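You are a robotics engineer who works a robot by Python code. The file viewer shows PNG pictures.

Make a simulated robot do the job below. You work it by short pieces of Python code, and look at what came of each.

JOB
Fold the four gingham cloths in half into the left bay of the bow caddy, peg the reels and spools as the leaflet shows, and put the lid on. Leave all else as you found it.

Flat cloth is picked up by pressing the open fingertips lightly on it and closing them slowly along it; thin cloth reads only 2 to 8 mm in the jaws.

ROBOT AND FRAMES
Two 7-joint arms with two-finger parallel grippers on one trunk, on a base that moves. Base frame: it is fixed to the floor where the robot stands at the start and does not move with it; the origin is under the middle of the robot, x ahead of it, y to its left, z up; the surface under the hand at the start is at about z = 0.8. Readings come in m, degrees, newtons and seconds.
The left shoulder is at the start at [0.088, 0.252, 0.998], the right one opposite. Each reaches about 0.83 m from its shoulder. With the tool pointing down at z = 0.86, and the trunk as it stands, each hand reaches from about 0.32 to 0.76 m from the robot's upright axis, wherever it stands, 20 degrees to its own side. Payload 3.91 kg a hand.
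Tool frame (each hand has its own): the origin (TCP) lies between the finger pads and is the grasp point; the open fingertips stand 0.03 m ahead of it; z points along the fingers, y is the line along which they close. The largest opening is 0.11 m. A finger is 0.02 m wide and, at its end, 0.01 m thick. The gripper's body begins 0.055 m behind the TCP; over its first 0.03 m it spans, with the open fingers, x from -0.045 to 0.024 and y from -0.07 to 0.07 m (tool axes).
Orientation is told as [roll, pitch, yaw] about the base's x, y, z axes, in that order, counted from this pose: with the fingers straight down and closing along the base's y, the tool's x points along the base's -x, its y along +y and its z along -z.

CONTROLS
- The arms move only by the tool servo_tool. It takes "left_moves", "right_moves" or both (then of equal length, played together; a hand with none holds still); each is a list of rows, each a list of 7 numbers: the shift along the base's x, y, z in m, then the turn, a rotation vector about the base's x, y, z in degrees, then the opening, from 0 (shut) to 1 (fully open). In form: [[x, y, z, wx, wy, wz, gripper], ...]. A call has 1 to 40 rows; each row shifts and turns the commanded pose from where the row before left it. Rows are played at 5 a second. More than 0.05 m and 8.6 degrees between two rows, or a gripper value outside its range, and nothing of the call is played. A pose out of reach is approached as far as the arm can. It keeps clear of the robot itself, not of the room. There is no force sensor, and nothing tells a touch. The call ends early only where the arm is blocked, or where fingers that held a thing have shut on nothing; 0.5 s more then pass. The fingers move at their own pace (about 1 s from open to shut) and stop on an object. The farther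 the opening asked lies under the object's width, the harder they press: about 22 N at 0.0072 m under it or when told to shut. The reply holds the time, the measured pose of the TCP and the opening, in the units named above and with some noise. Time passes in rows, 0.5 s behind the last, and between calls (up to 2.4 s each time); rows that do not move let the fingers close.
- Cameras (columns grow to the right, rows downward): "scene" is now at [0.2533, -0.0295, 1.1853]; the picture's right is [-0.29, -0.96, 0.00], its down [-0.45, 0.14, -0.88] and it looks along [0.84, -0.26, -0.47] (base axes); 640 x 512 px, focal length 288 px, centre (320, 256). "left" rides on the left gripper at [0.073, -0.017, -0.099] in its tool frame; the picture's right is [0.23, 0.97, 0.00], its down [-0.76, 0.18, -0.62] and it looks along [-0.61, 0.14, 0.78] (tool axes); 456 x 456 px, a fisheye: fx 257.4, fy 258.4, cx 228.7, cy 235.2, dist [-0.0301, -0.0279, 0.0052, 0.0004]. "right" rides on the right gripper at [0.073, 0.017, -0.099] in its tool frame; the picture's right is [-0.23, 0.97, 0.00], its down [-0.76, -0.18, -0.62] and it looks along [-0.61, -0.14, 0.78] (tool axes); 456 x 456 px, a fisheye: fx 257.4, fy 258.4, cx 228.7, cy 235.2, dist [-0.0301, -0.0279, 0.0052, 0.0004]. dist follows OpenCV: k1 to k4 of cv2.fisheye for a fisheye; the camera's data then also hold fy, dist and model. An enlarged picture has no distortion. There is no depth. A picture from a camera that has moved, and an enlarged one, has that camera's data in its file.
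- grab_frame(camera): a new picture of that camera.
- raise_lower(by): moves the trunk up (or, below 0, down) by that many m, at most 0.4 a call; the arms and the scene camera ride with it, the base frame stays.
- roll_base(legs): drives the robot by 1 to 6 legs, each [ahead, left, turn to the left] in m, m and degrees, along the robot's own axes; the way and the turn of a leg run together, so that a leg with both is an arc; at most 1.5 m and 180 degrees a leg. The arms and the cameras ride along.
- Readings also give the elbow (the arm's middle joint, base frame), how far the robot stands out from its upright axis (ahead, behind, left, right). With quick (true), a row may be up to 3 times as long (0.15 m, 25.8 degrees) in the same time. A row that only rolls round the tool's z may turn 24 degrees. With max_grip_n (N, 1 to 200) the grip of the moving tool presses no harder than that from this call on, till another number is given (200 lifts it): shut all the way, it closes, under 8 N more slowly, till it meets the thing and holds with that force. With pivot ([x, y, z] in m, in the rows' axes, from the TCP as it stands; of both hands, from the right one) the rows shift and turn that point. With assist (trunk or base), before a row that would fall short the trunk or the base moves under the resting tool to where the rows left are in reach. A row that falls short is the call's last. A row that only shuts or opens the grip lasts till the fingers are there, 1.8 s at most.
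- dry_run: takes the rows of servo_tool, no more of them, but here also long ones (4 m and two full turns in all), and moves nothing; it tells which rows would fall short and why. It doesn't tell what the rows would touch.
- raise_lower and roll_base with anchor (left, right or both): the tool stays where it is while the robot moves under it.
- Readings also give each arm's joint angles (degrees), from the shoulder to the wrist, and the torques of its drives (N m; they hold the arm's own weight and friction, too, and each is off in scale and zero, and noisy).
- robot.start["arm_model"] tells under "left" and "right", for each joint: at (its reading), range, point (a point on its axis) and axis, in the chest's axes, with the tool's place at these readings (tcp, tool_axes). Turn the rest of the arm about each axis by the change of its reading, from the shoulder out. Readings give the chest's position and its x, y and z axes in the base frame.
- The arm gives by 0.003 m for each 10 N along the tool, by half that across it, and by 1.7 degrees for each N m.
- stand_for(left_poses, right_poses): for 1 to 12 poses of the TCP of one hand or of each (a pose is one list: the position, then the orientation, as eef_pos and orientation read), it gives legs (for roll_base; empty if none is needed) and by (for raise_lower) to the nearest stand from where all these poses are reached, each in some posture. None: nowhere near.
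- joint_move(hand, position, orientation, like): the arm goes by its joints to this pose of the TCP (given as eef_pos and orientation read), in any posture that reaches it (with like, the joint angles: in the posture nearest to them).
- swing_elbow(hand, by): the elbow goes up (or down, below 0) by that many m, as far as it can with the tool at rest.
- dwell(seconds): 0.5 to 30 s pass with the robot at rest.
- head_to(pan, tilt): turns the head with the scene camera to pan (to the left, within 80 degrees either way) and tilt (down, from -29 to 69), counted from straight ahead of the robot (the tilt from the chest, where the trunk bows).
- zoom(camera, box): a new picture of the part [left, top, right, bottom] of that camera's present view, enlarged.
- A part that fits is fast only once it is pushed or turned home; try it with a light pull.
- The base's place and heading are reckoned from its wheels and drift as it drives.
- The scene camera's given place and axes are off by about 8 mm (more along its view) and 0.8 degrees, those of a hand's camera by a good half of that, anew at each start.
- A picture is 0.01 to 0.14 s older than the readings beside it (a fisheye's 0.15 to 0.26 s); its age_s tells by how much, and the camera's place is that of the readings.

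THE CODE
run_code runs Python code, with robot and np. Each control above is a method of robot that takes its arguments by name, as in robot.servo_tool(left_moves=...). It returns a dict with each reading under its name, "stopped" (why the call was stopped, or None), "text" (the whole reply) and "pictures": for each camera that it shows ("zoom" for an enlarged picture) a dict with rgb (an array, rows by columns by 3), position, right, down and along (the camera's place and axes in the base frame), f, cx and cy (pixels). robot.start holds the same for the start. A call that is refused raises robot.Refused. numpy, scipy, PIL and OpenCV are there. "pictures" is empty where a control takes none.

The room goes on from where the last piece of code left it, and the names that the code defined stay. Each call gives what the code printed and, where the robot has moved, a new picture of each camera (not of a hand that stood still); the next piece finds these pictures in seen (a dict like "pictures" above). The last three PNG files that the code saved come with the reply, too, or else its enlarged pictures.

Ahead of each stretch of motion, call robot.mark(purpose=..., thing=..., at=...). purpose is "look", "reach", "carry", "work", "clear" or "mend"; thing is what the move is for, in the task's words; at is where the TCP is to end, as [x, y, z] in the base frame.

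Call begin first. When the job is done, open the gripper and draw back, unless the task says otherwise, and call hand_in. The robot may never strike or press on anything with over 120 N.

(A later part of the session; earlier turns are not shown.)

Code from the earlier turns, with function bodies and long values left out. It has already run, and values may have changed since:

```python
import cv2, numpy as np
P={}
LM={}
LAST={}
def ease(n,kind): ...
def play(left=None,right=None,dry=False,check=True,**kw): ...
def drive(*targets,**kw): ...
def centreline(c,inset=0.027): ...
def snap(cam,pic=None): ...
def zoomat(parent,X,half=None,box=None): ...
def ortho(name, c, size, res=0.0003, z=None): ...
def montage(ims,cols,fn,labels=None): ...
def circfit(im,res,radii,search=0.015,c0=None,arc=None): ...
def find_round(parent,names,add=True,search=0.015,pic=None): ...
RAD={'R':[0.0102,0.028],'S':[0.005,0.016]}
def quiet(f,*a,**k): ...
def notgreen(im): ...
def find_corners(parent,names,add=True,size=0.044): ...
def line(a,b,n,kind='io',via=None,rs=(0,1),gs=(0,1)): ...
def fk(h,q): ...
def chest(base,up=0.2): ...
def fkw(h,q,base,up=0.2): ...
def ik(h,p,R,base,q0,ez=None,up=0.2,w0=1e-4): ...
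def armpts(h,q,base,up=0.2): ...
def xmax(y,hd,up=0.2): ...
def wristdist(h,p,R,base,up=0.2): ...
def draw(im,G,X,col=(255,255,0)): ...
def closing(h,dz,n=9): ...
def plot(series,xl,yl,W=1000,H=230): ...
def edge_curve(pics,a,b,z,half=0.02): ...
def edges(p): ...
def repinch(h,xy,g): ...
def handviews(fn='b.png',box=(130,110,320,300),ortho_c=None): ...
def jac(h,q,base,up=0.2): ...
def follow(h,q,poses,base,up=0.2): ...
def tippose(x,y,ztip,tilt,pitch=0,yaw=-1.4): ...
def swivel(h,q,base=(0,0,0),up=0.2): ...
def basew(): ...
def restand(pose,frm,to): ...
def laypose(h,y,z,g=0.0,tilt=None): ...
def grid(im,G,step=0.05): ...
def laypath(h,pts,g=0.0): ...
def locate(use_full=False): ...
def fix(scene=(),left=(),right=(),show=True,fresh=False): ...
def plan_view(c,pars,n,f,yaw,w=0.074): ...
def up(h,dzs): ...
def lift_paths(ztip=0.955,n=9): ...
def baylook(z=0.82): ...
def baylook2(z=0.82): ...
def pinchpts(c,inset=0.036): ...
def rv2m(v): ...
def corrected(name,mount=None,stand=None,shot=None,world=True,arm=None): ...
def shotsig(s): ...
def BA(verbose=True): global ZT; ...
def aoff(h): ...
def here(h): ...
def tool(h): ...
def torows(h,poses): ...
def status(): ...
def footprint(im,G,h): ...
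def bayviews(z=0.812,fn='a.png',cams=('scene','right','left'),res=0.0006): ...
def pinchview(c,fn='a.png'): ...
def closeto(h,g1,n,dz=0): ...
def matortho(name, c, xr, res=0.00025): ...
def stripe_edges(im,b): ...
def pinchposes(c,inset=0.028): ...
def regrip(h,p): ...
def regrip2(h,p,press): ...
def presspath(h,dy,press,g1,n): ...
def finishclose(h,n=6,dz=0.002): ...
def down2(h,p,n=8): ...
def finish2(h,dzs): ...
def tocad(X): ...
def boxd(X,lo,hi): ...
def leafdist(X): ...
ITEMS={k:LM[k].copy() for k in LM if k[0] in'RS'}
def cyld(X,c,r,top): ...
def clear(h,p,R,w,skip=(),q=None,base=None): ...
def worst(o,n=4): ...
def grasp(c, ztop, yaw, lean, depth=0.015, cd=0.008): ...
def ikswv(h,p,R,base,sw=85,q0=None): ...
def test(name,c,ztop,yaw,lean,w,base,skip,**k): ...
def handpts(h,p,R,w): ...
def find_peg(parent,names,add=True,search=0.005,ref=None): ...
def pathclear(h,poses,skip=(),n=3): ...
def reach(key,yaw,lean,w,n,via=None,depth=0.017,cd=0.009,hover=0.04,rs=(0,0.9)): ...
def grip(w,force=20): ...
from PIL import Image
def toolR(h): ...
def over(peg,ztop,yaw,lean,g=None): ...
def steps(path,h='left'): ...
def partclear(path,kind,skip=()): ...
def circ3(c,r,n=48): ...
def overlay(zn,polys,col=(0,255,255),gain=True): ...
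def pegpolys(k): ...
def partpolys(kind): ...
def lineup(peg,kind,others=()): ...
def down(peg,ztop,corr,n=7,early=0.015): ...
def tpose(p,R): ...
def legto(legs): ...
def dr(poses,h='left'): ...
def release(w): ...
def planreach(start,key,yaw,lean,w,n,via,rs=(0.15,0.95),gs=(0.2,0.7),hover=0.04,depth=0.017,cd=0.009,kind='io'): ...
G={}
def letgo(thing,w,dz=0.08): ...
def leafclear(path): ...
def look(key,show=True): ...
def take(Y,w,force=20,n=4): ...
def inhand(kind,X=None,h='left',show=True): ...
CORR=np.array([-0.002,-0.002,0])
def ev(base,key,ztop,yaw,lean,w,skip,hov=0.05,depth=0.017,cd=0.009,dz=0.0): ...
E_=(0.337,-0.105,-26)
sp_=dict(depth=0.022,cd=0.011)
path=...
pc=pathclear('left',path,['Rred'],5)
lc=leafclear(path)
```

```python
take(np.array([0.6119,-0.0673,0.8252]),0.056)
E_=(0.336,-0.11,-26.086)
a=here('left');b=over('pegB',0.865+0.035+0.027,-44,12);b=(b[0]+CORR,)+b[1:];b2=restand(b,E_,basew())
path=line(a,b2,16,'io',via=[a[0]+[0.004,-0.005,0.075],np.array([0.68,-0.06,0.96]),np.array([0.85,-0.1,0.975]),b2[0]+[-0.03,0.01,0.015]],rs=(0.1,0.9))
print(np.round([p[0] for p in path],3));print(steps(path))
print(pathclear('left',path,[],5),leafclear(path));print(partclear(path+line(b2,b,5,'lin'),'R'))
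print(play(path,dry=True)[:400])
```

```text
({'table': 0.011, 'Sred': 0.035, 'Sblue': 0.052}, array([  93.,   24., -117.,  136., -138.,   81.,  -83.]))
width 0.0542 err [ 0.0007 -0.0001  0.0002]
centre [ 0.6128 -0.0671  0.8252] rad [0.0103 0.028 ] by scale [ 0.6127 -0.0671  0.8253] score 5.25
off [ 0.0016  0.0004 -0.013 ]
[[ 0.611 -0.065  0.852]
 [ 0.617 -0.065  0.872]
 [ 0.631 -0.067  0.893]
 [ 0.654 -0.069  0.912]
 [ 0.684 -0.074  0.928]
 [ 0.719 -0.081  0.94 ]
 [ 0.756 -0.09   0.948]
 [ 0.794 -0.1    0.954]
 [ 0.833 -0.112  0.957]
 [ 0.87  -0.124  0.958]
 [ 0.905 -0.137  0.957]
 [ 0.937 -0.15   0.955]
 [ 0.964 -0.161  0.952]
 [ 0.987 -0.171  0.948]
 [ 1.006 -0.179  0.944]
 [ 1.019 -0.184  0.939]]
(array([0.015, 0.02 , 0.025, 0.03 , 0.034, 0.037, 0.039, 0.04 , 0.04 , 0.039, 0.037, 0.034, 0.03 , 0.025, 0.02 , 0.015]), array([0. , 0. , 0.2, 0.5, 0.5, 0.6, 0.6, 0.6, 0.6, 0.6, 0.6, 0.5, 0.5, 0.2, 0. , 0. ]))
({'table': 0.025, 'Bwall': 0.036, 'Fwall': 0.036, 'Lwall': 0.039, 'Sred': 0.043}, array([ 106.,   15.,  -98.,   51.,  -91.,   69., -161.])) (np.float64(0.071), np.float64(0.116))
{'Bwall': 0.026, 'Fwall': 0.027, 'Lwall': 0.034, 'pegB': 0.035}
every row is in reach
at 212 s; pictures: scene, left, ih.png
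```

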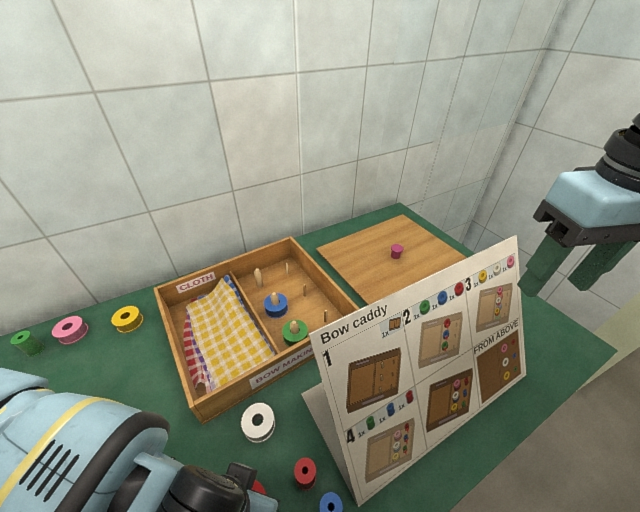

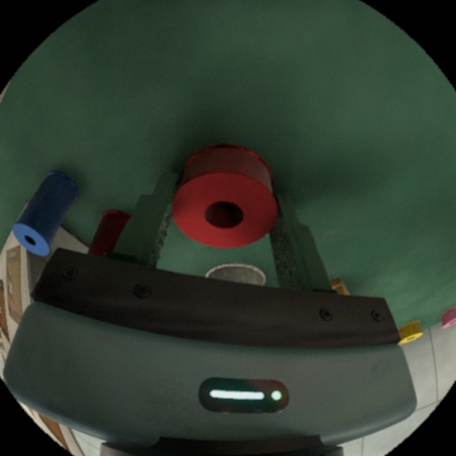

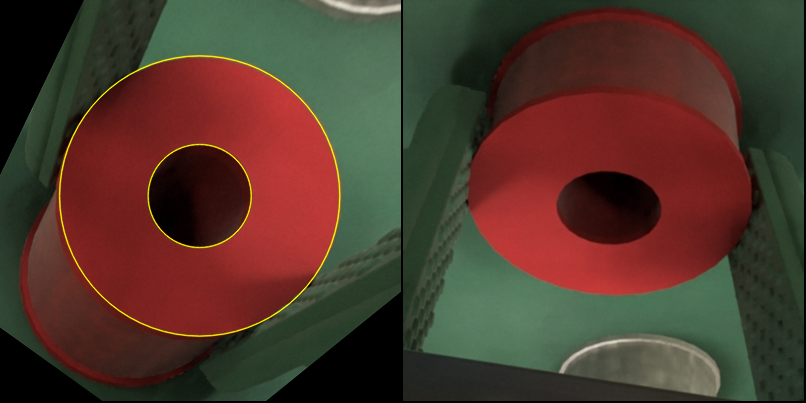

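```python
robot.mark(purpose='carry',thing='red reel',at=[float(x) for x in over('pegB',0.833,-44,12)[0]])
r=play(path)
assert not r['stopped'] and LAST['left_width']>0.05
r=drive(E_);status()
```

```text
legs [[ 0.027 -0.087 -0.   ]] took 2.0 -> [0.3243, -0.1052, -26.1]
left w [ 1.0055 -0.2742  0.9393] ori [-0.1, -11.8, -44.0] err [0. 0. 0.] wid 0.0542 elbow [ 0.8045 -0.      1.1709] 
   q [104.7, 14.1, -96.5, 48.9, -92.0, 70.0, -162.0] tq [24.06, -0.13, 8.06, 0.54, 0.22, -0.38, 0.02]
right w [ 0.514 -0.541  1.165] ori [0.2, 0.1, -26.0] err [0. 0. 0.] wid 0.0542 elbow [ 0.2437 -0.6773  1.284 ] 
   q [145.2, 68.6, -100.6, 125.7, 114.3, -100.8, 58.2] tq [12.71, -6.58, 9.39, -4.4, -0.03, -0.05, 0.17]
t 217.6 base [  0.338  -0.107 -26.086] chest z 1.208
at 218 s; pictures: scene, right, left
```

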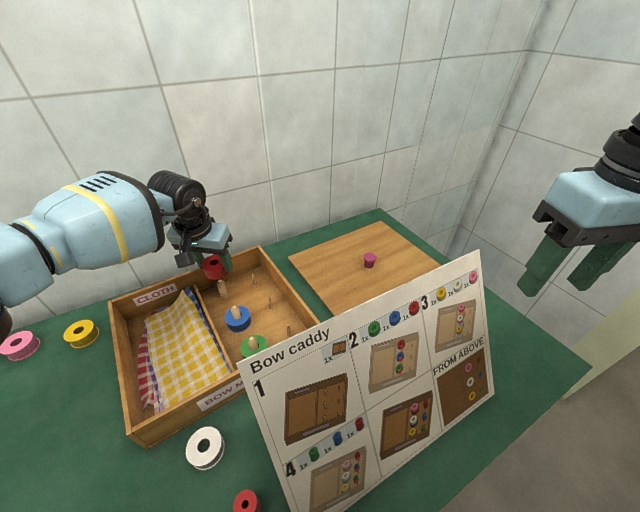

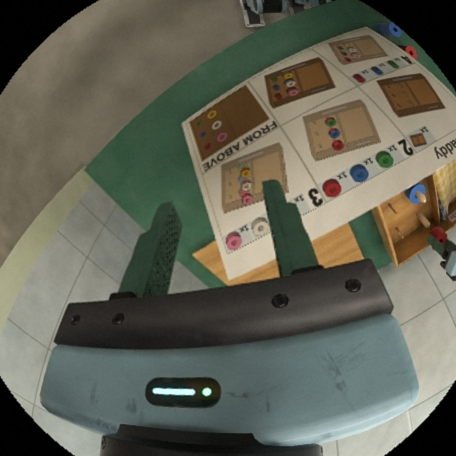

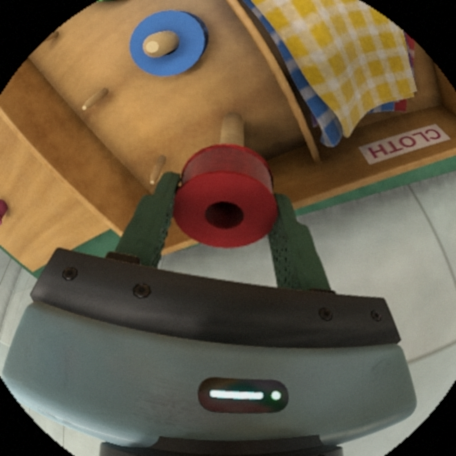

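```python
pars=fix(scene=['Rpink','Ryellow','Rwhite','Sred'],show=False)
I,L=find_peg(pars['scene'],['thinF','thinM','thinB','pegF','pegM']);locate()
par,sp=lineup('pegB','R',['thinB','thinM'])
I2,L2=find_peg(par,['thinM','thinB','pegM'],add=False,search=0.007);montage(I+I2,4,'m.png',L+L2)
```

```text
stand 10 [ 0.0127 -0.0032] 0.007561915748423293 cost 0.1 base [  0.337  -0.108 -26.092] {}
433scene thinF off [0.0001 0.0001] 140
433scene thinM off [ 0.0005 -0.0002] 137
433scene thinB off [ 0.0003 -0.0001] 215
433scene pegF off [-0.0001 -0.0002] 150
433scene pegM off [-0.0002 -0.0001] 120
stand 10 [ 0.0127 -0.0032] 0.003916465325088439 cost 0.4 base [  0.337  -0.108 -26.096] {}
centre [ 1.0083 -0.278   0.9269] rad [0.0103 0.0279] by scale [ 1.0087 -0.2783  0.9264] score 4.44
off [ 0.0022  0.0006 -0.0136]
slip [ 0.0006  0.0003 -0.0006]
443left thinM off [-0.0024 -0.0027] 160
443left thinB off [-0.0015 -0.0022] 176
443left pegM off [-0.0021 -0.0016] 117
at 218 s; pictures: lu.png, m.png
```

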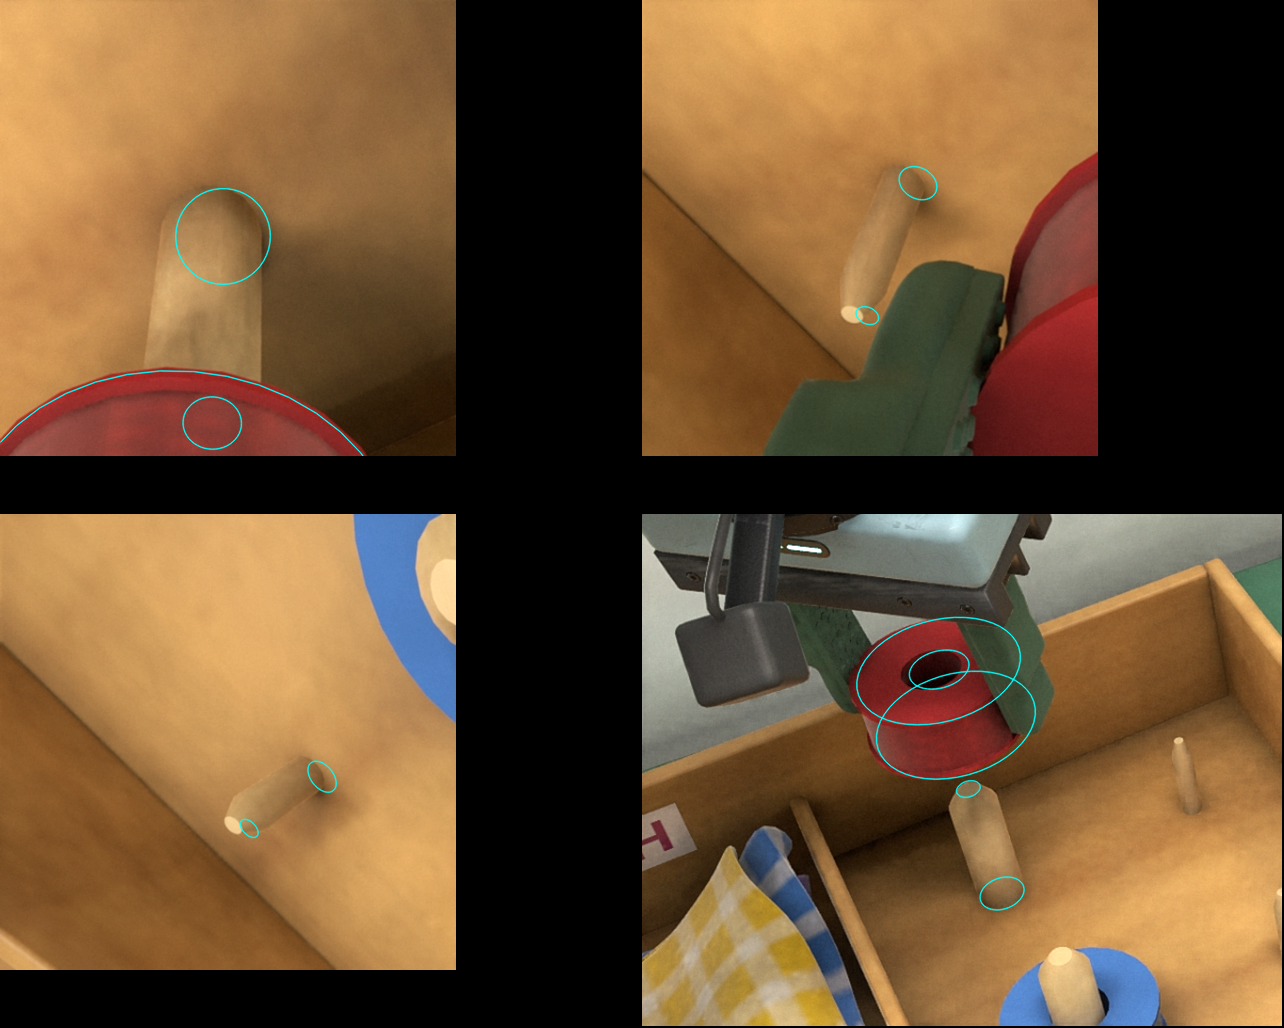

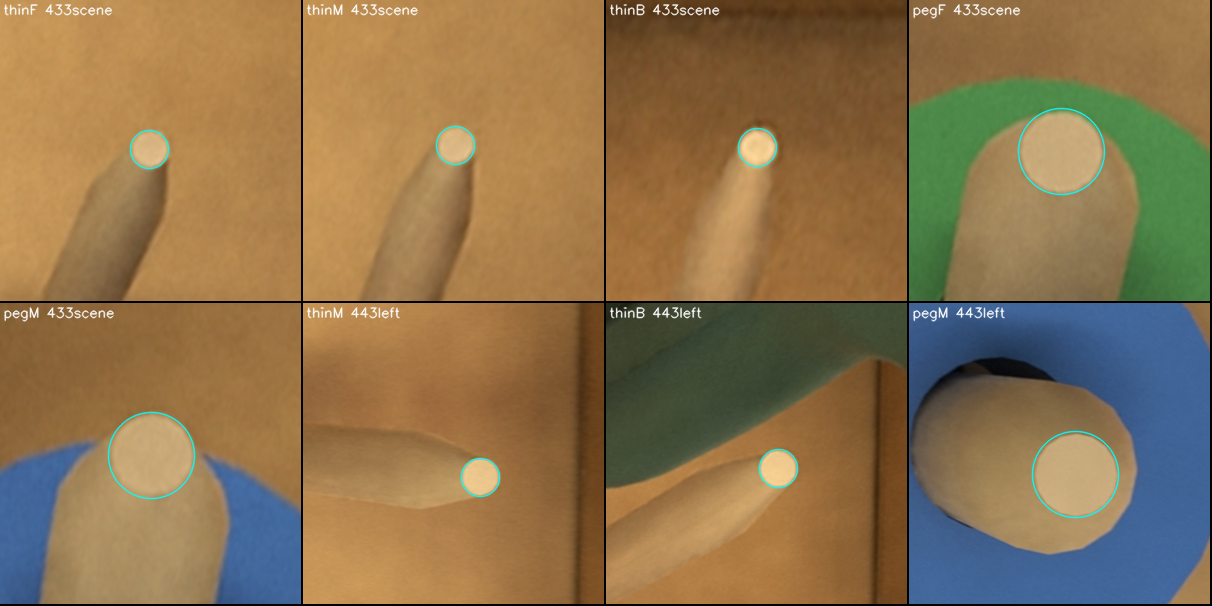

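```python
path=down('pegB',0.833,(-0.0018,-0.0018),8);print(pathclear('left',path,['pegB'],3))
r=play(path);status()
```

```text
({'floor': 0.009, 'div': 0.015, 'table': 0.019}, array([  96.,   10.,  -98.,   40.,  -94.,   62., -166.]))
left w [ 1.0045 -0.2744  0.8462] ori [-0.1, -11.8, -44.0] err [ 0.0004 -0.0002  0.0003] wid 0.0542 elbow [ 0.7857 -0.025   1.1191] 
   q [95.7, 9.1, -97.3, 37.7, -93.5, 62.0, -167.3] tq [22.48, -1.6, 6.16, 1.13, 0.1, -0.44, 0.09]
right w [ 0.5131 -0.5423  1.165 ] ori [0.2, 0.1, -26.1] err [-0.0001 -0.0003  0.    ] wid 0.0542 elbow [ 0.2428 -0.6789  1.2841] 
   q [145.2, 68.6, -100.6, 125.7, 114.3, -100.8, 58.2] tq [12.34, -6.45, 9.33, -4.32, -0.01, -0.04, 0.13]
t 219.6 base [  0.337  -0.108 -26.096] chest z 1.208
at 220 s; pictures: scene, left
```

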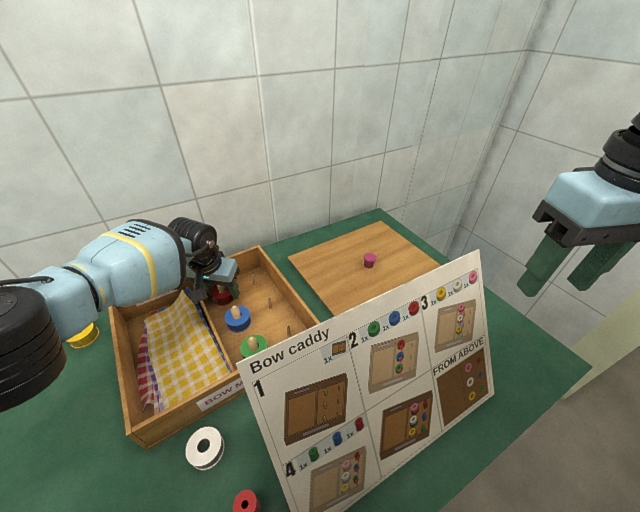

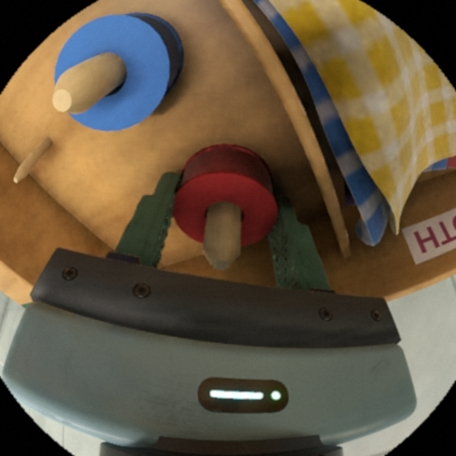

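```python
ITEMS['RredP']=np.r_[LM['pegB'][:2],0.833]
letgo('red reel',0.062,0.08)
path=planreach(here('left'),'Ryellow',-5,6,0.075,11,[np.array([1.01,-0.25,0.965]),np.array([1.06,-0.08,0.97]),np.array([1.082,0.025,0.94])],rs=(0.05,0.9))
pc=pathclear('left',path,['Ryellow'],5);lc=leafclear(path);print(steps(path),pc,lc)
assert min(pc[0].values())>0.02 and min(lc)>0.03
robot.mark(purpose='reach',thing='yellow reel',at=[float(x) for x in G['p']])
r=play(path);status();Y,Ys=look('Ryellow')
```

```text
(array([0.017, 0.025, 0.032, 0.038, 0.042, 0.043, 0.042, 0.038, 0.032, 0.025, 0.017]), array([0. , 3.3, 4.3, 5. , 5.5, 5.6, 5.5, 5. , 4.3, 0.9, 0. ])) ({'Lwall': 0.014, 'Bwall': 0.014, 'pegB': 0.044, 'Rpink': 0.048, 'table': 0.05}, array([  99.,   45.,  -98.,   56.,  -91.,   68., -147.])) (np.float64(0.224), np.float64(0.203))
Traceback (most recent call last):
  File "code126", line 5, in <module>
    assert min(pc[0].values())>0.02 and min(lc)>0.03
           ^^^^^^^^^^^^^^^^^^^^^^^^^^^^^^^^^^^^^^^^^
AssertionError
at 221 s; pictures: scene, left
```

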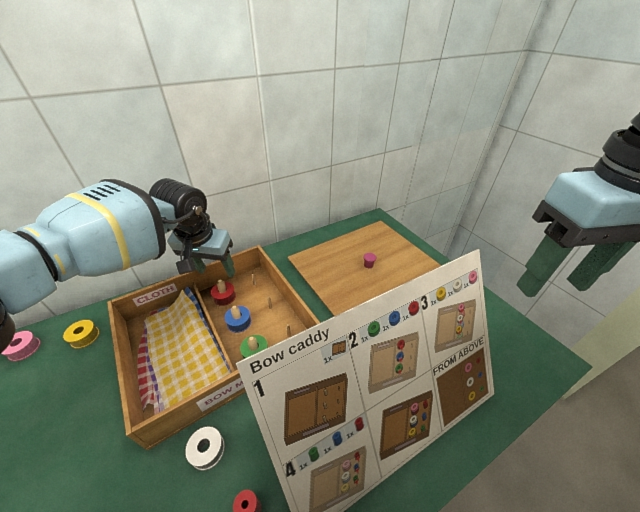

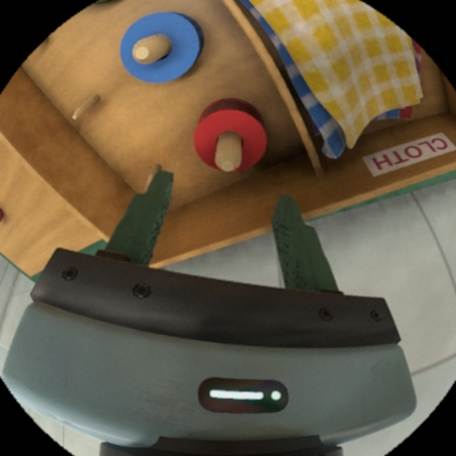

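```python
path=planreach(here('left'),'Ryellow',-5,6,0.075,11,[np.array([1.01,-0.25,0.965]),np.array([1.055,-0.07,0.97]),np.array([1.082,0.04,0.975]),np.array([1.082,0.03,0.93])],rs=(0.05,0.9),hover=0.045)
pc=pathclear('left',path,['Ryellow'],5);lc=leafclear(path);print(steps(path),pc,lc)
assert min(pc[0].values())>0.02 and min(lc)>0.03
robot.mark(purpose='reach',thing='yellow reel',at=[float(x) for x in G['p']])
r=play(path);status();Y,Ys=look('Ryellow')
```

```text
(array([0.018, 0.027, 0.034, 0.04 , 0.044, 0.045, 0.044, 0.04 , 0.034, 0.026, 0.018]), array([0. , 3.3, 4.3, 5. , 5.5, 5.6, 5.5, 5. , 4.3, 0.9, 0. ])) ({'Lwall': 0.026, 'Bwall': 0.026, 'pegB': 0.044, 'pile': 0.05, 'Rpink': 0.05}, array([ 100.,   46.,  -98.,   56.,  -91.,   69., -147.])) (np.float64(0.224), np.float64(0.203))
left w [1.0811 0.0292 0.8809] ori [-0.1, -5.9, -4.8] err [ 0.0001 -0.0002 -0.0002] wid 0.0747 elbow [0.8056 0.1779 1.1542] 
   q [99.4, 45.0, -97.9, 55.1, -90.4, 68.8, -147.5] tq [19.4, 0.94, 8.16, -0.08, 0.17, -0.24, 0.07]
right w [ 0.5131 -0.5422  1.1651] ori [0.2, 0.1, -26.1] err [-0.0001 -0.0002  0.0001] wid 0.0542 elbow [ 0.2427 -0.6791  1.2851] 
   q [145.1, 68.6, -100.6, 125.7, 114.2, -100.8, 58.2] tq [12.39, -7.07, 9.12, -4.44, -0.06, 0.01, 0.12]
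t 224.0 base [  0.337  -0.108 -26.096] chest z 1.2086
Ryellow seen [1.0821 0.0282 0.8233] off [-0.0012 -0.0011  0.    ] rad [0.0102 0.0278] by scale [1.0828 0.0283 0.822 ] score 6.14
at 224 s; pictures: scene, left, ih.png
```

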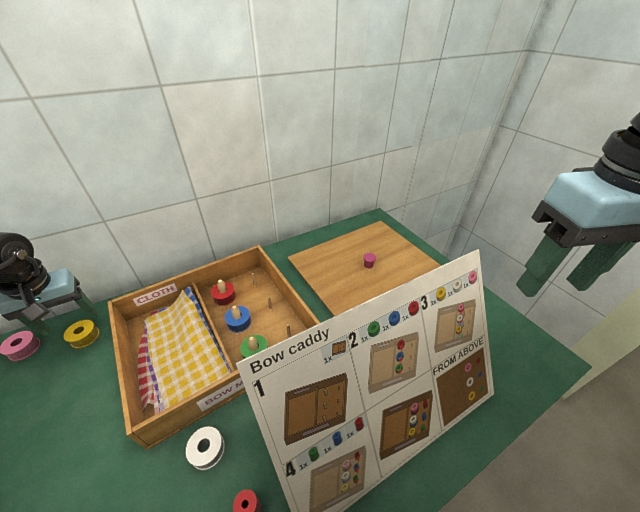

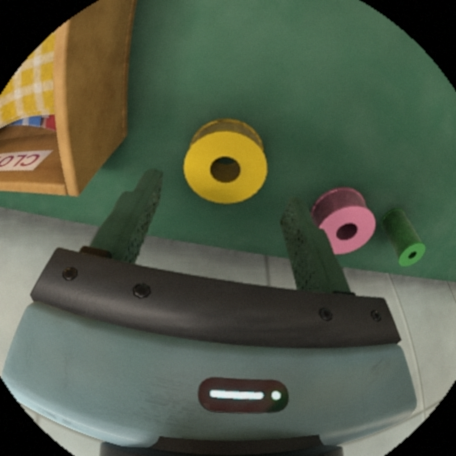

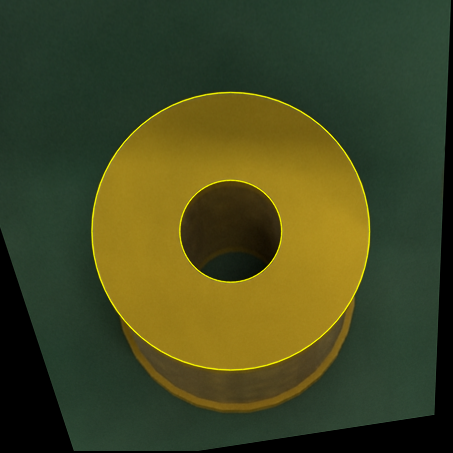

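```python
take(np.array([1.0826,0.0283,0.8228]),0.056)
a=here('left');b=over('pegF',0.865+0.03+0.027,-42,6);b=(b[0]+CORR,)+b[1:]
path=line(a,b,15,'io',via=[a[0]+[0,0.005,0.12],a[0]+[-0.01,0,0.16],np.array([0.90,-0.16,0.975]),b[0]+[0.005,0.01,0.035]],rs=(0.15,0.95))
print(np.round([p[0] for p in path],3));print(steps(path))
print(pathclear('left',path,[],5),leafclear(path));print(partclear(path,'R'))
print(play(path,dry=True)[:400])
z=robot.zoom(camera='scene',box=[270,270,520,512])['pictures']['zoom'];Image.fromarray(z['rgb']).resize((1100,1064)).save('leaf.png')
```

```text
({'table': 0.009, 'Lwall': 0.014, 'Bwall': 0.015}, array([  95.,   43.,  -98.,   51.,  -90.,   64., -149.]))
width 0.0549 err [-0.0003 -0.0005  0.0001]
centre [1.0835 0.0283 0.8228] rad [0.0104 0.0282] by scale [1.0828 0.0283 0.8237] score 5.72
off [ 0.0014  0.0004 -0.0122]
[[ 1.08   0.029  0.852]
 [ 1.079  0.029  0.875]
 [ 1.075  0.026  0.903]
 [ 1.063  0.015  0.933]
 [ 1.041 -0.008  0.954]
 [ 1.014 -0.038  0.965]
 [ 0.985 -0.07   0.971]
 [ 0.956 -0.104  0.973]
 [ 0.927 -0.137  0.972]
 [ 0.9   -0.169  0.97 ]
 [ 0.876 -0.198  0.966]
 [ 0.854 -0.224  0.961]
 [ 0.837 -0.246  0.954]
 [ 0.824 -0.263  0.946]
 [ 0.818 -0.272  0.934]]
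(array([0.017, 0.023, 0.029, 0.034, 0.038, 0.042, 0.044, 0.044, 0.044, 0.042, 0.039, 0.034, 0.029, 0.023, 0.016]), array([0. , 0. , 0. , 2.6, 3.6, 3.9, 4.1, 4.1, 4.1, 3.9, 3.6, 3.2, 2.7, 1.4, 0. ]))
({'table': 0.026, 'Lwall': 0.028, 'Bwall': 0.03, 'Fwall': 0.034, 'pegF': 0.04}, array([ 106.,   22.,  -99.,   93.,  -99.,   77., -123.])) (np.float64(0.042), np.float64(0.09))
{'Fwall': 0.029, 'pegF': 0.03, 'Lwall': 0.039, 'Bwall': 0.039}
every row is in reach
at 226 s; pictures: scene, left, ih.png, leaf.png
```

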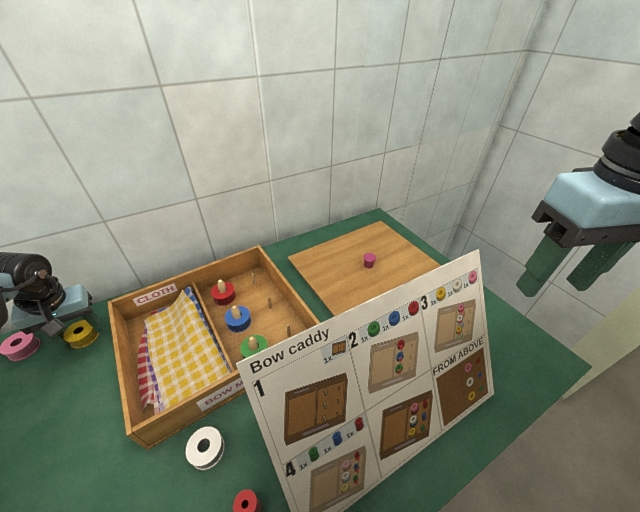

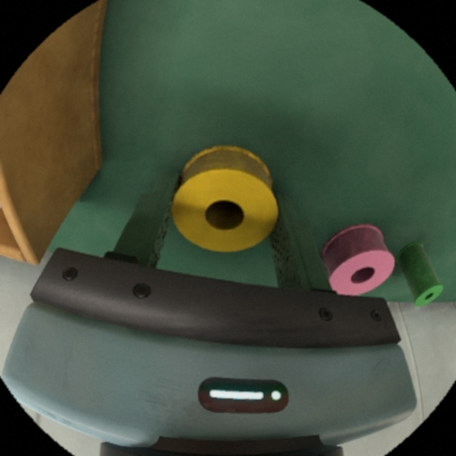

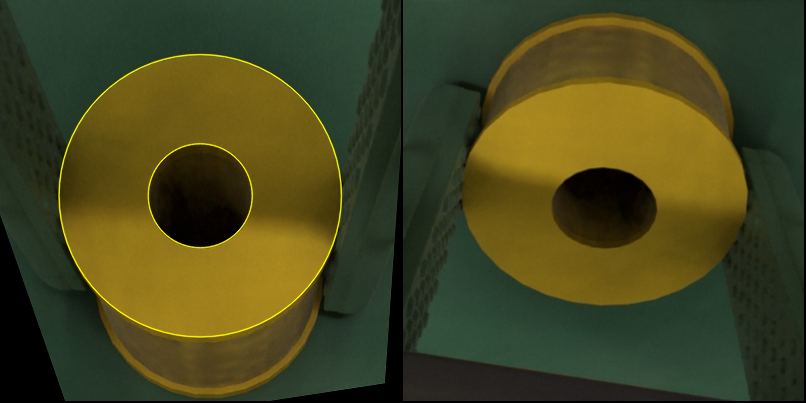

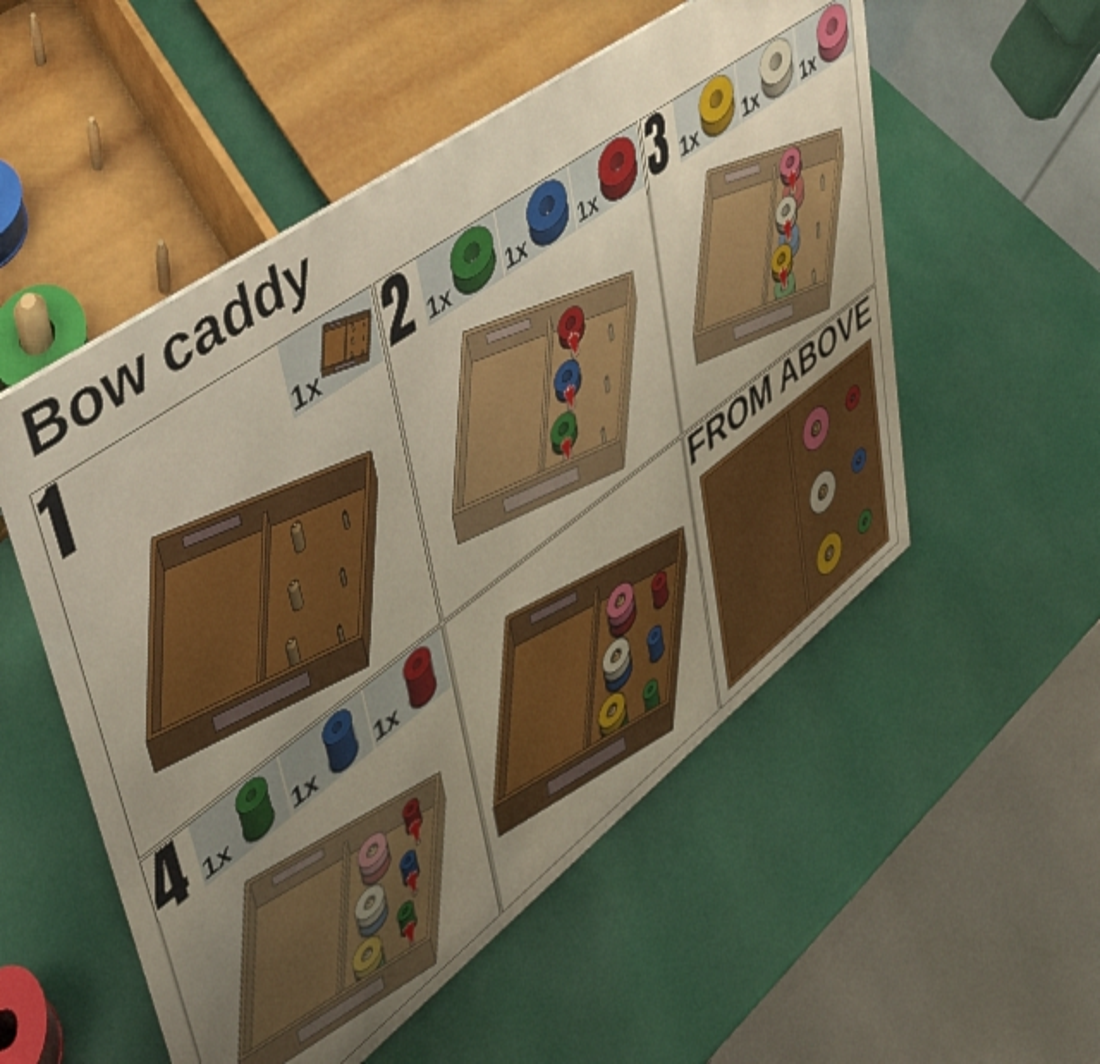

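```python
robot.mark(purpose='carry',thing='yellow reel',at=[float(x) for x in over('pegF',0.86,-42,6)[0]])
r=play(path);status()
par,sp=lineup('pegF','R',['thinF','thinM'])
I,L=find_peg(par,['thinF','thinM','pegM'],add=False);montage(I,4,'m.png',L)
```

```text
left w [ 0.8176 -0.2737  0.9336] ori [0.2, -6.3, -41.8] err [-0.0003 -0.0012 -0.0004] wid 0.0549 elbow [0.8136 0.0389 1.1811] 
   q [106.4, 21.2, -99.8, 92.4, -98.7, 76.0, -122.6] tq [19.77, -0.09, 11.33, 1.57, 0.05, -0.39, 0.01]
right w [ 0.5132 -0.5424  1.1649] ori [0.2, 0.1, -26.0] err [ 0.     -0.0004 -0.0001] wid 0.0542 elbow [ 0.2427 -0.6791  1.2851] 
   q [145.1, 68.6, -100.6, 125.7, 114.2, -100.8, 58.2] tq [12.06, -6.05, 9.17, -4.35, -0.02, -0.01, 0.13]
t 229.0 base [  0.337  -0.108 -26.096] chest z 1.2085
centre [ 0.82   -0.2751  0.9216] rad [0.0103 0.028 ] by scale [ 0.82   -0.2751  0.9216] score 5.21
off [ 0.0014  0.0005 -0.0122]
slip [ 0.      0.0001 -0.    ]
457left thinF off [-0.0045 -0.0021] 125
457left thinM off [-0.0045 -0.0021] 40
457left pegM off [-0.0018  0.0003] 11
at 229 s; pictures: scene, left, lu.png, m.png
```

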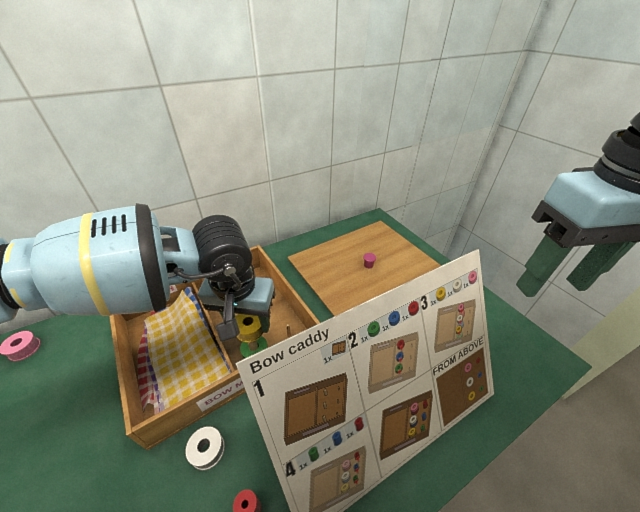

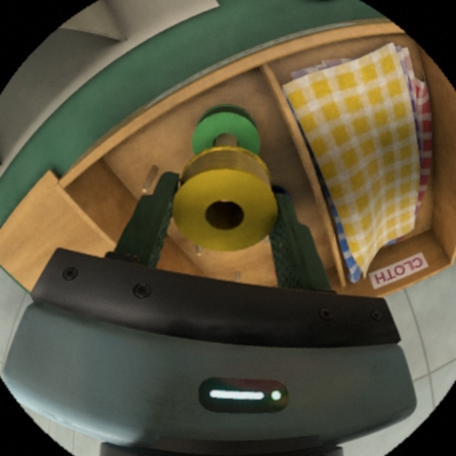

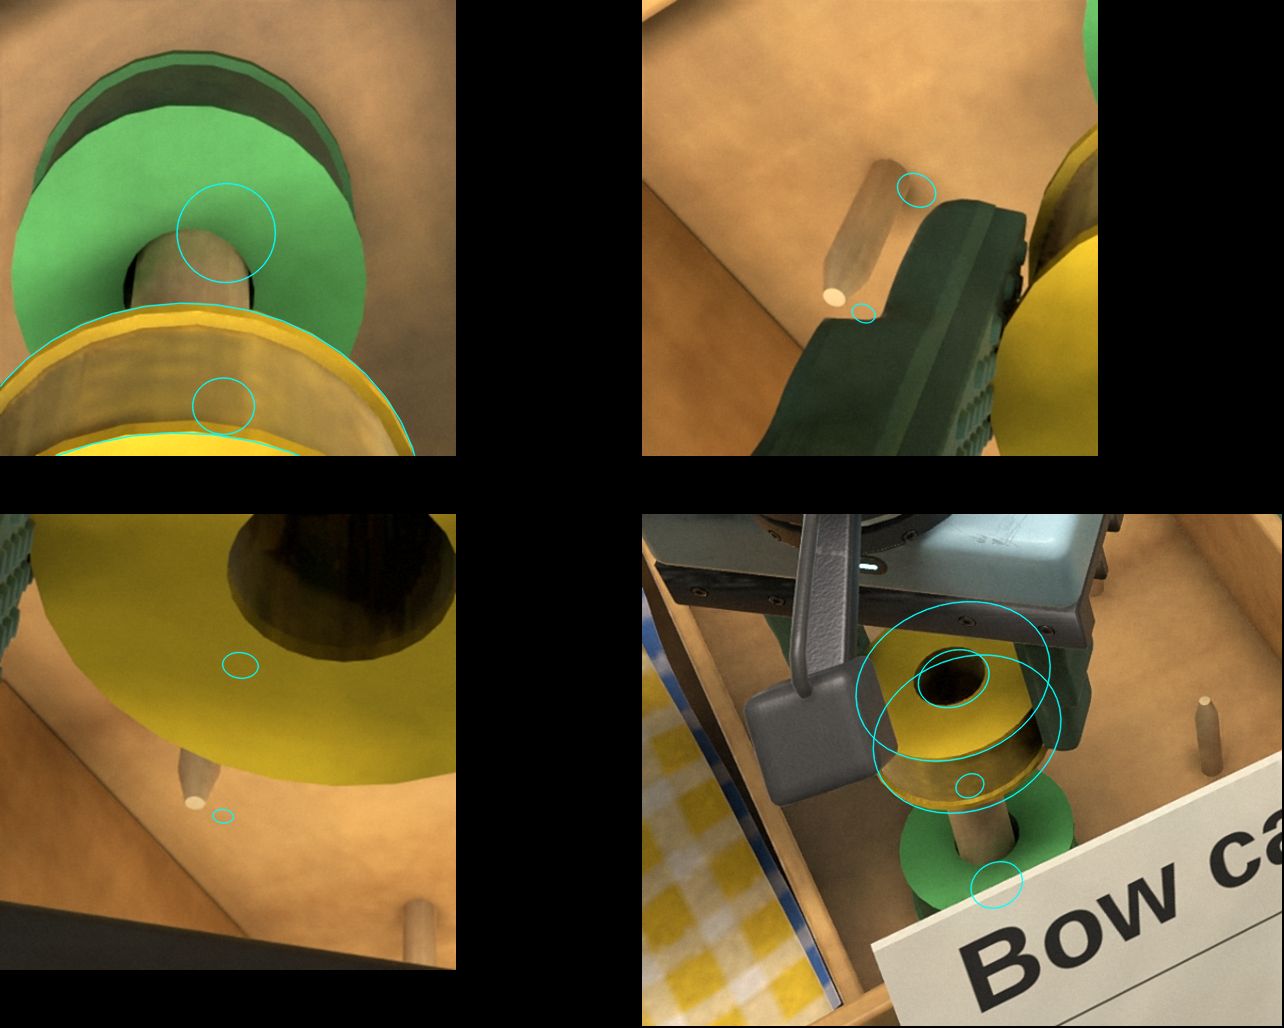

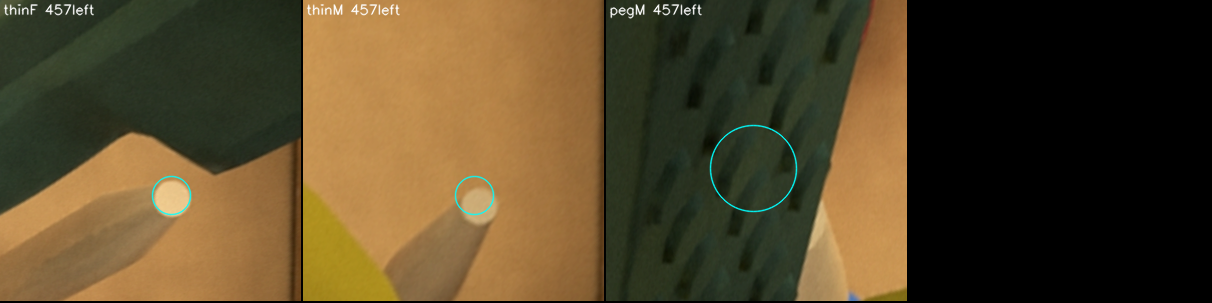

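```python
for i in range(2):
    par=snap('left');I,L=find_peg(par,['thinF','thinM'],add=False,search=0.009)
    print(P[par]['position'],P[par]['along'])
montage(I,4,'m.png',L)
zn=zoomat(par,ITEMS['RgreenP'],half=50);im,_=ortho(zn,ITEMS['RgreenP'],0.08,0.0002);r,c,rad,sc=circfit(im,0.0002,RAD['R'],0.008);print('green',(im.shape[0]//2-r)*0.0002,(im.shape[1]//2-c)*0.0002,rad,sc)
```

```text
467left thinF off [-0.0048 -0.0022] 141
467left thinM off [-0.0056 -0.0026] 94
[ 0.7315 -0.2316  1.0242] [ 0.61   -0.3523 -0.7097]
470left thinF off [-0.0048 -0.0022] 138
470left thinM off [-0.0056 -0.0026] 99
[ 0.7315 -0.2316  1.0242] [ 0.61   -0.3523 -0.7097]
green -0.004106906684499904 -0.004222361062798803 [0.0103 0.0276] 3.255433965811778
at 229 s; pictures: m.png
```

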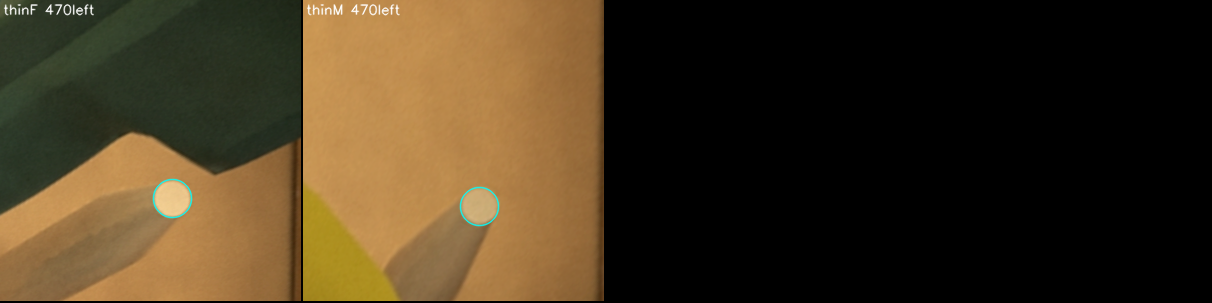

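```python
path=down('pegF',0.8595,(-0.0042,-0.0028),6);print(pathclear('left',path,['pegF','RgreenP'],3))
r=play(path);status()
```

```text
({'Fwall': 0.014, 'div': 0.024, 'pile': 0.03}, array([ 101.,   20., -103.,   90., -103.,   71., -123.]))
left w [ 0.8162 -0.2729  0.8733] ori [0.1, -6.3, -41.7] err [0.0006 0.0004 0.0018] wid 0.0549 elbow [0.8086 0.033  1.148 ] 
   q [100.8, 19.7, -102.6, 88.9, -103.5, 71.2, -122.8] tq [16.98, -1.65, 9.22, 2.08, 0.07, -0.81, -0.01]
right w [ 0.513  -0.5418  1.1652] ori [0.2, 0.1, -26.0] err [-0.0002  0.0002  0.0002] wid 0.0542 elbow [ 0.2428 -0.6779  1.2849] 
   q [145.1, 68.6, -100.6, 125.7, 114.2, -100.8, 58.2] tq [11.79, -6.61, 9.22, -4.44, -0.1, 0.03, 0.11]
t 230.5 base [  0.337  -0.108 -26.096] chest z 1.2086
at 231 s; pictures: scene, left
```

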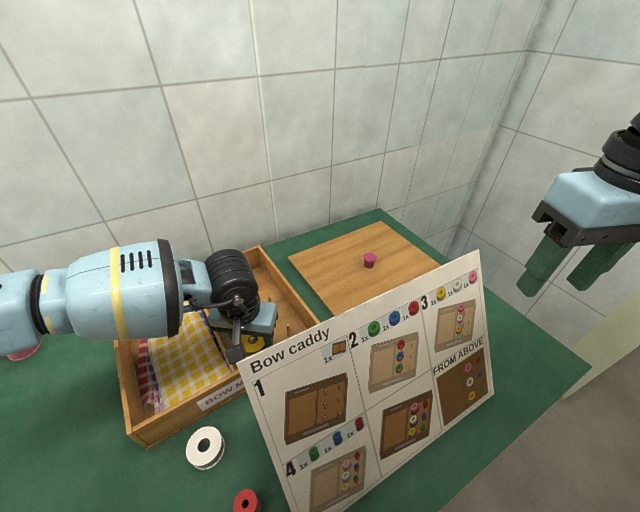

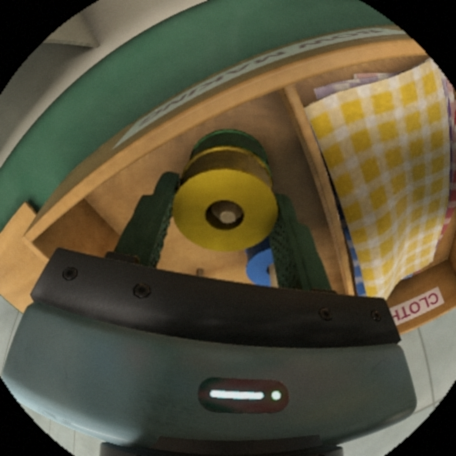

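```python
ITEMS['RgreenP'][2]=0.86
letgo('yellow reel',0.064,0.06)
path=planreach(here('left'),'Rwhite',-35,0,0.072,9,[np.array([0.82,-0.24,0.955]),np.array([0.79,-0.13,0.96]),np.array([0.705,-0.115,0.96]),np.array([0.707,-0.127,0.92])],rs=(0.05,0.8),hover=0.045)
pc=pathclear('left',path,['Rwhite'],5);lc=leafclear(path);print(steps(path),pc,lc)
assert min(pc[0].values())>0.012 and min(lc)>0.03
robot.mark(purpose='reach',thing='white reel',at=[float(x) for x in G['p']])
r=play(path);status();Y,Ys=look('Rwhite')
```

```text
(array([0.015, 0.024, 0.03 , 0.035, 0.036, 0.035, 0.03 , 0.024, 0.015]), array([0.2, 1.2, 1.5, 1.7, 1.8, 1.7, 1. , 0. , 0. ])) ({'Fwall': 0.017, 'leaf': 0.029, 'armleaf': 0.034, 'pile': 0.041, 'Lwall': 0.044}, array([ 101.,   40., -106.,  126., -109.,   77.,  -99.])) (np.float64(0.029), np.float64(0.034))
Traceback (most recent call last):
  File "code132", line 5, in <module>
    assert min(pc[0].values())>0.012 and min(lc)>0.03
           ^^^^^^^^^^^^^^^^^^^^^^^^^^^^^^^^^^^^^^^^^^
AssertionError
at 232 s; pictures: scene, left
```

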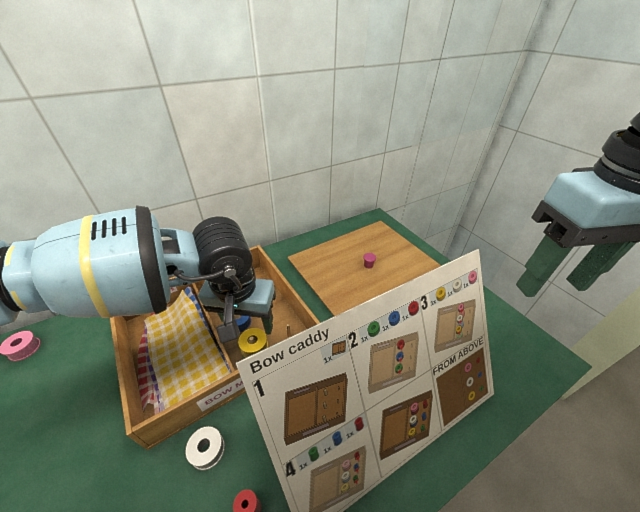

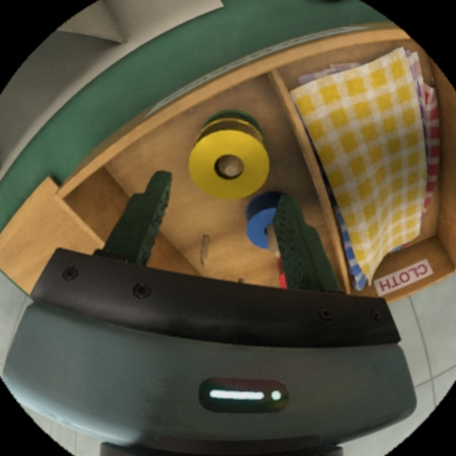

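```python
for yaw,lean in((-35,6),(-45,6),(-40,10),(-45,10),(-50,10)):
    ev(basew(),'Rwhite',0.823,yaw,lean,0.07,['Rwhite'])
    path=planreach(here('left'),'Rwhite',yaw,lean,0.070,9,[np.array([0.82,-0.24,0.955]),np.array([0.79,-0.13,0.965]),np.array([0.70,-0.115,0.97]),np.array([0.703,-0.125,0.925])],rs=(0.05,0.7),hover=0.05)
    print('   ',pathclear('left',path,['Rwhite'],4),leafclear(path))
ev(basew(),'pegM',0.86,-42,10,0.064,['pegM','RblueP'],0.07)
```

```text
Rwhite yaw -35 lean 6 d [0.344 0.321] e [0. 0.] [  95.   39. -110.  126. -123.   74.  -95.] {'Fwall': 0.015, 'Lwall': 0.029, 'pile': 0.038}
    ({'Fwall': 0.02, 'leaf': 0.035, 'armleaf': 0.041, 'pile': 0.041}, array([ 101.,   41., -107.,  131., -116.,   77.,  -94.])) (np.float64(0.035), np.float64(0.041))
Rwhite yaw -45 lean 6 d [0.343 0.321] e [0. 0.] [  95.   40. -109.  126. -123.   73. -105.] {'Fwall': 0.014, 'Lwall': 0.028, 'pile': 0.034}
    ({'Fwall': 0.014, 'leaf': 0.032, 'pile': 0.036, 'Lwall': 0.044}, array([ 101.,   41., -107.,  131., -116.,   76., -105.])) (np.float64(0.032), np.float64(0.044))
Rwhite yaw -40 lean 10 d [0.332 0.308] e [0. 0.] [  94.   41. -111.  129. -130.   73.  -97.] {'Fwall': 0.016, 'Lwall': 0.029, 'pile': 0.037}
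    ({'Fwall': 0.018, 'leaf': 0.034, 'pile': 0.038, 'Lwall': 0.045}, array([ 101.,   42., -108.,  134., -122.,   76.,  -96.])) (np.float64(0.034), np.float64(0.05))
Rwhite yaw -45 lean 10 d [0.332 0.308] e [0. 0.] [  94.   41. -110.  129. -129.   72. -102.] {'Fwall': 0.014, 'Lwall': 0.027, 'pile': 0.034}
    ({'Fwall': 0.016, 'leaf': 0.031, 'pile': 0.036, 'Lwall': 0.044}, array([ 101.,   42., -108.,  134., -122.,   75., -102.])) (np.float64(0.031), np.float64(0.052))
Rwhite yaw -50 lean 10 d [0.332 0.308] e [0. 0.] [  94.   42. -110.  129. -129.   71. -108.] {'Fwall': 0.012, 'Lwall': 0.025, 'pile': 0.032}
    ({'Fwall': 0.013, 'leaf': 0.03, 'pile': 0.034, 'Lwall': 0.043}, array([ 101.,   43., -108.,  134., -122.,   74., -107.])) (np.float64(0.03), np.float64(0.055))
pegM yaw -42 lean 10 d [0.55  0.536] e [0. 0.] [ 100.   20.  -99.   73. -102.   68. -139.] {'div': 0.014, 'pile': 0.019, 'RgreenP': 0.032}
at 232 s; pictures: none, as the robot has not moved
```

```python
path=planreach(here('left'),'Rwhite',-36,10,0.070,9,[np.array([0.82,-0.24,0.955]),np.array([0.79,-0.12,0.965]),np.array([0.70,-0.112,0.97]),np.array([0.703,-0.124,0.925])],rs=(0.05,0.7),hover=0.05)
pc=pathclear('left',path,['Rwhite'],5);lc=leafclear(path);print(steps(path),pc,lc)
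assert min(pc[0].values())>0.012 and min(lc)>0.03
robot.mark(purpose='reach',thing='white reel',at=[float(x) for x in G['p']])
r=play(path);status();Y,Ys=look('Rwhite')
```

```text
(array([0.016, 0.024, 0.031, 0.036, 0.038, 0.036, 0.031, 0.024, 0.016]), array([0.1, 1.1, 1.4, 1.6, 1.6, 1.4, 0. , 0. , 0. ])) ({'Fwall': 0.02, 'leaf': 0.036, 'pile': 0.04, 'Lwall': 0.045, 'armleaf': 0.048}, array([ 101.,   41., -108.,  134., -122.,   77.,  -92.])) (np.float64(0.036), np.float64(0.048))
left w [ 0.7049 -0.1261  0.8856] ori [-0.1, -10.0, -36.0] err [-0.0003  0.0003 -0.0002] wid 0.0701 elbow [0.8106 0.1567 1.1519] 
   q [100.8, 41.1, -108.6, 133.1, -122.0, 76.5, -92.0] tq [13.89, -0.1, 8.26, 3.88, 0.02, -0.29, 0.02]
right w [ 0.5131 -0.5423  1.1651] ori [0.2, 0.1, -26.1] err [-0.0001 -0.0003  0.0001] wid 0.0542 elbow [ 0.2427 -0.679   1.284 ] 
   q [145.3, 68.6, -100.6, 125.7, 114.3, -100.9, 58.2] tq [12.05, -6.84, 9.34, -4.48, -0.05, 0.0, 0.14]
t 234.3 base [  0.337  -0.108 -26.096] chest z 1.2079
Rwhite seen [ 0.7046 -0.1278  0.8232] off [-0.0036  0.0008  0.    ] rad [0.0102 0.0276] by scale [ 0.7057 -0.1283  0.8213] score 6.72
at 234 s; pictures: scene, left, ih.png
```

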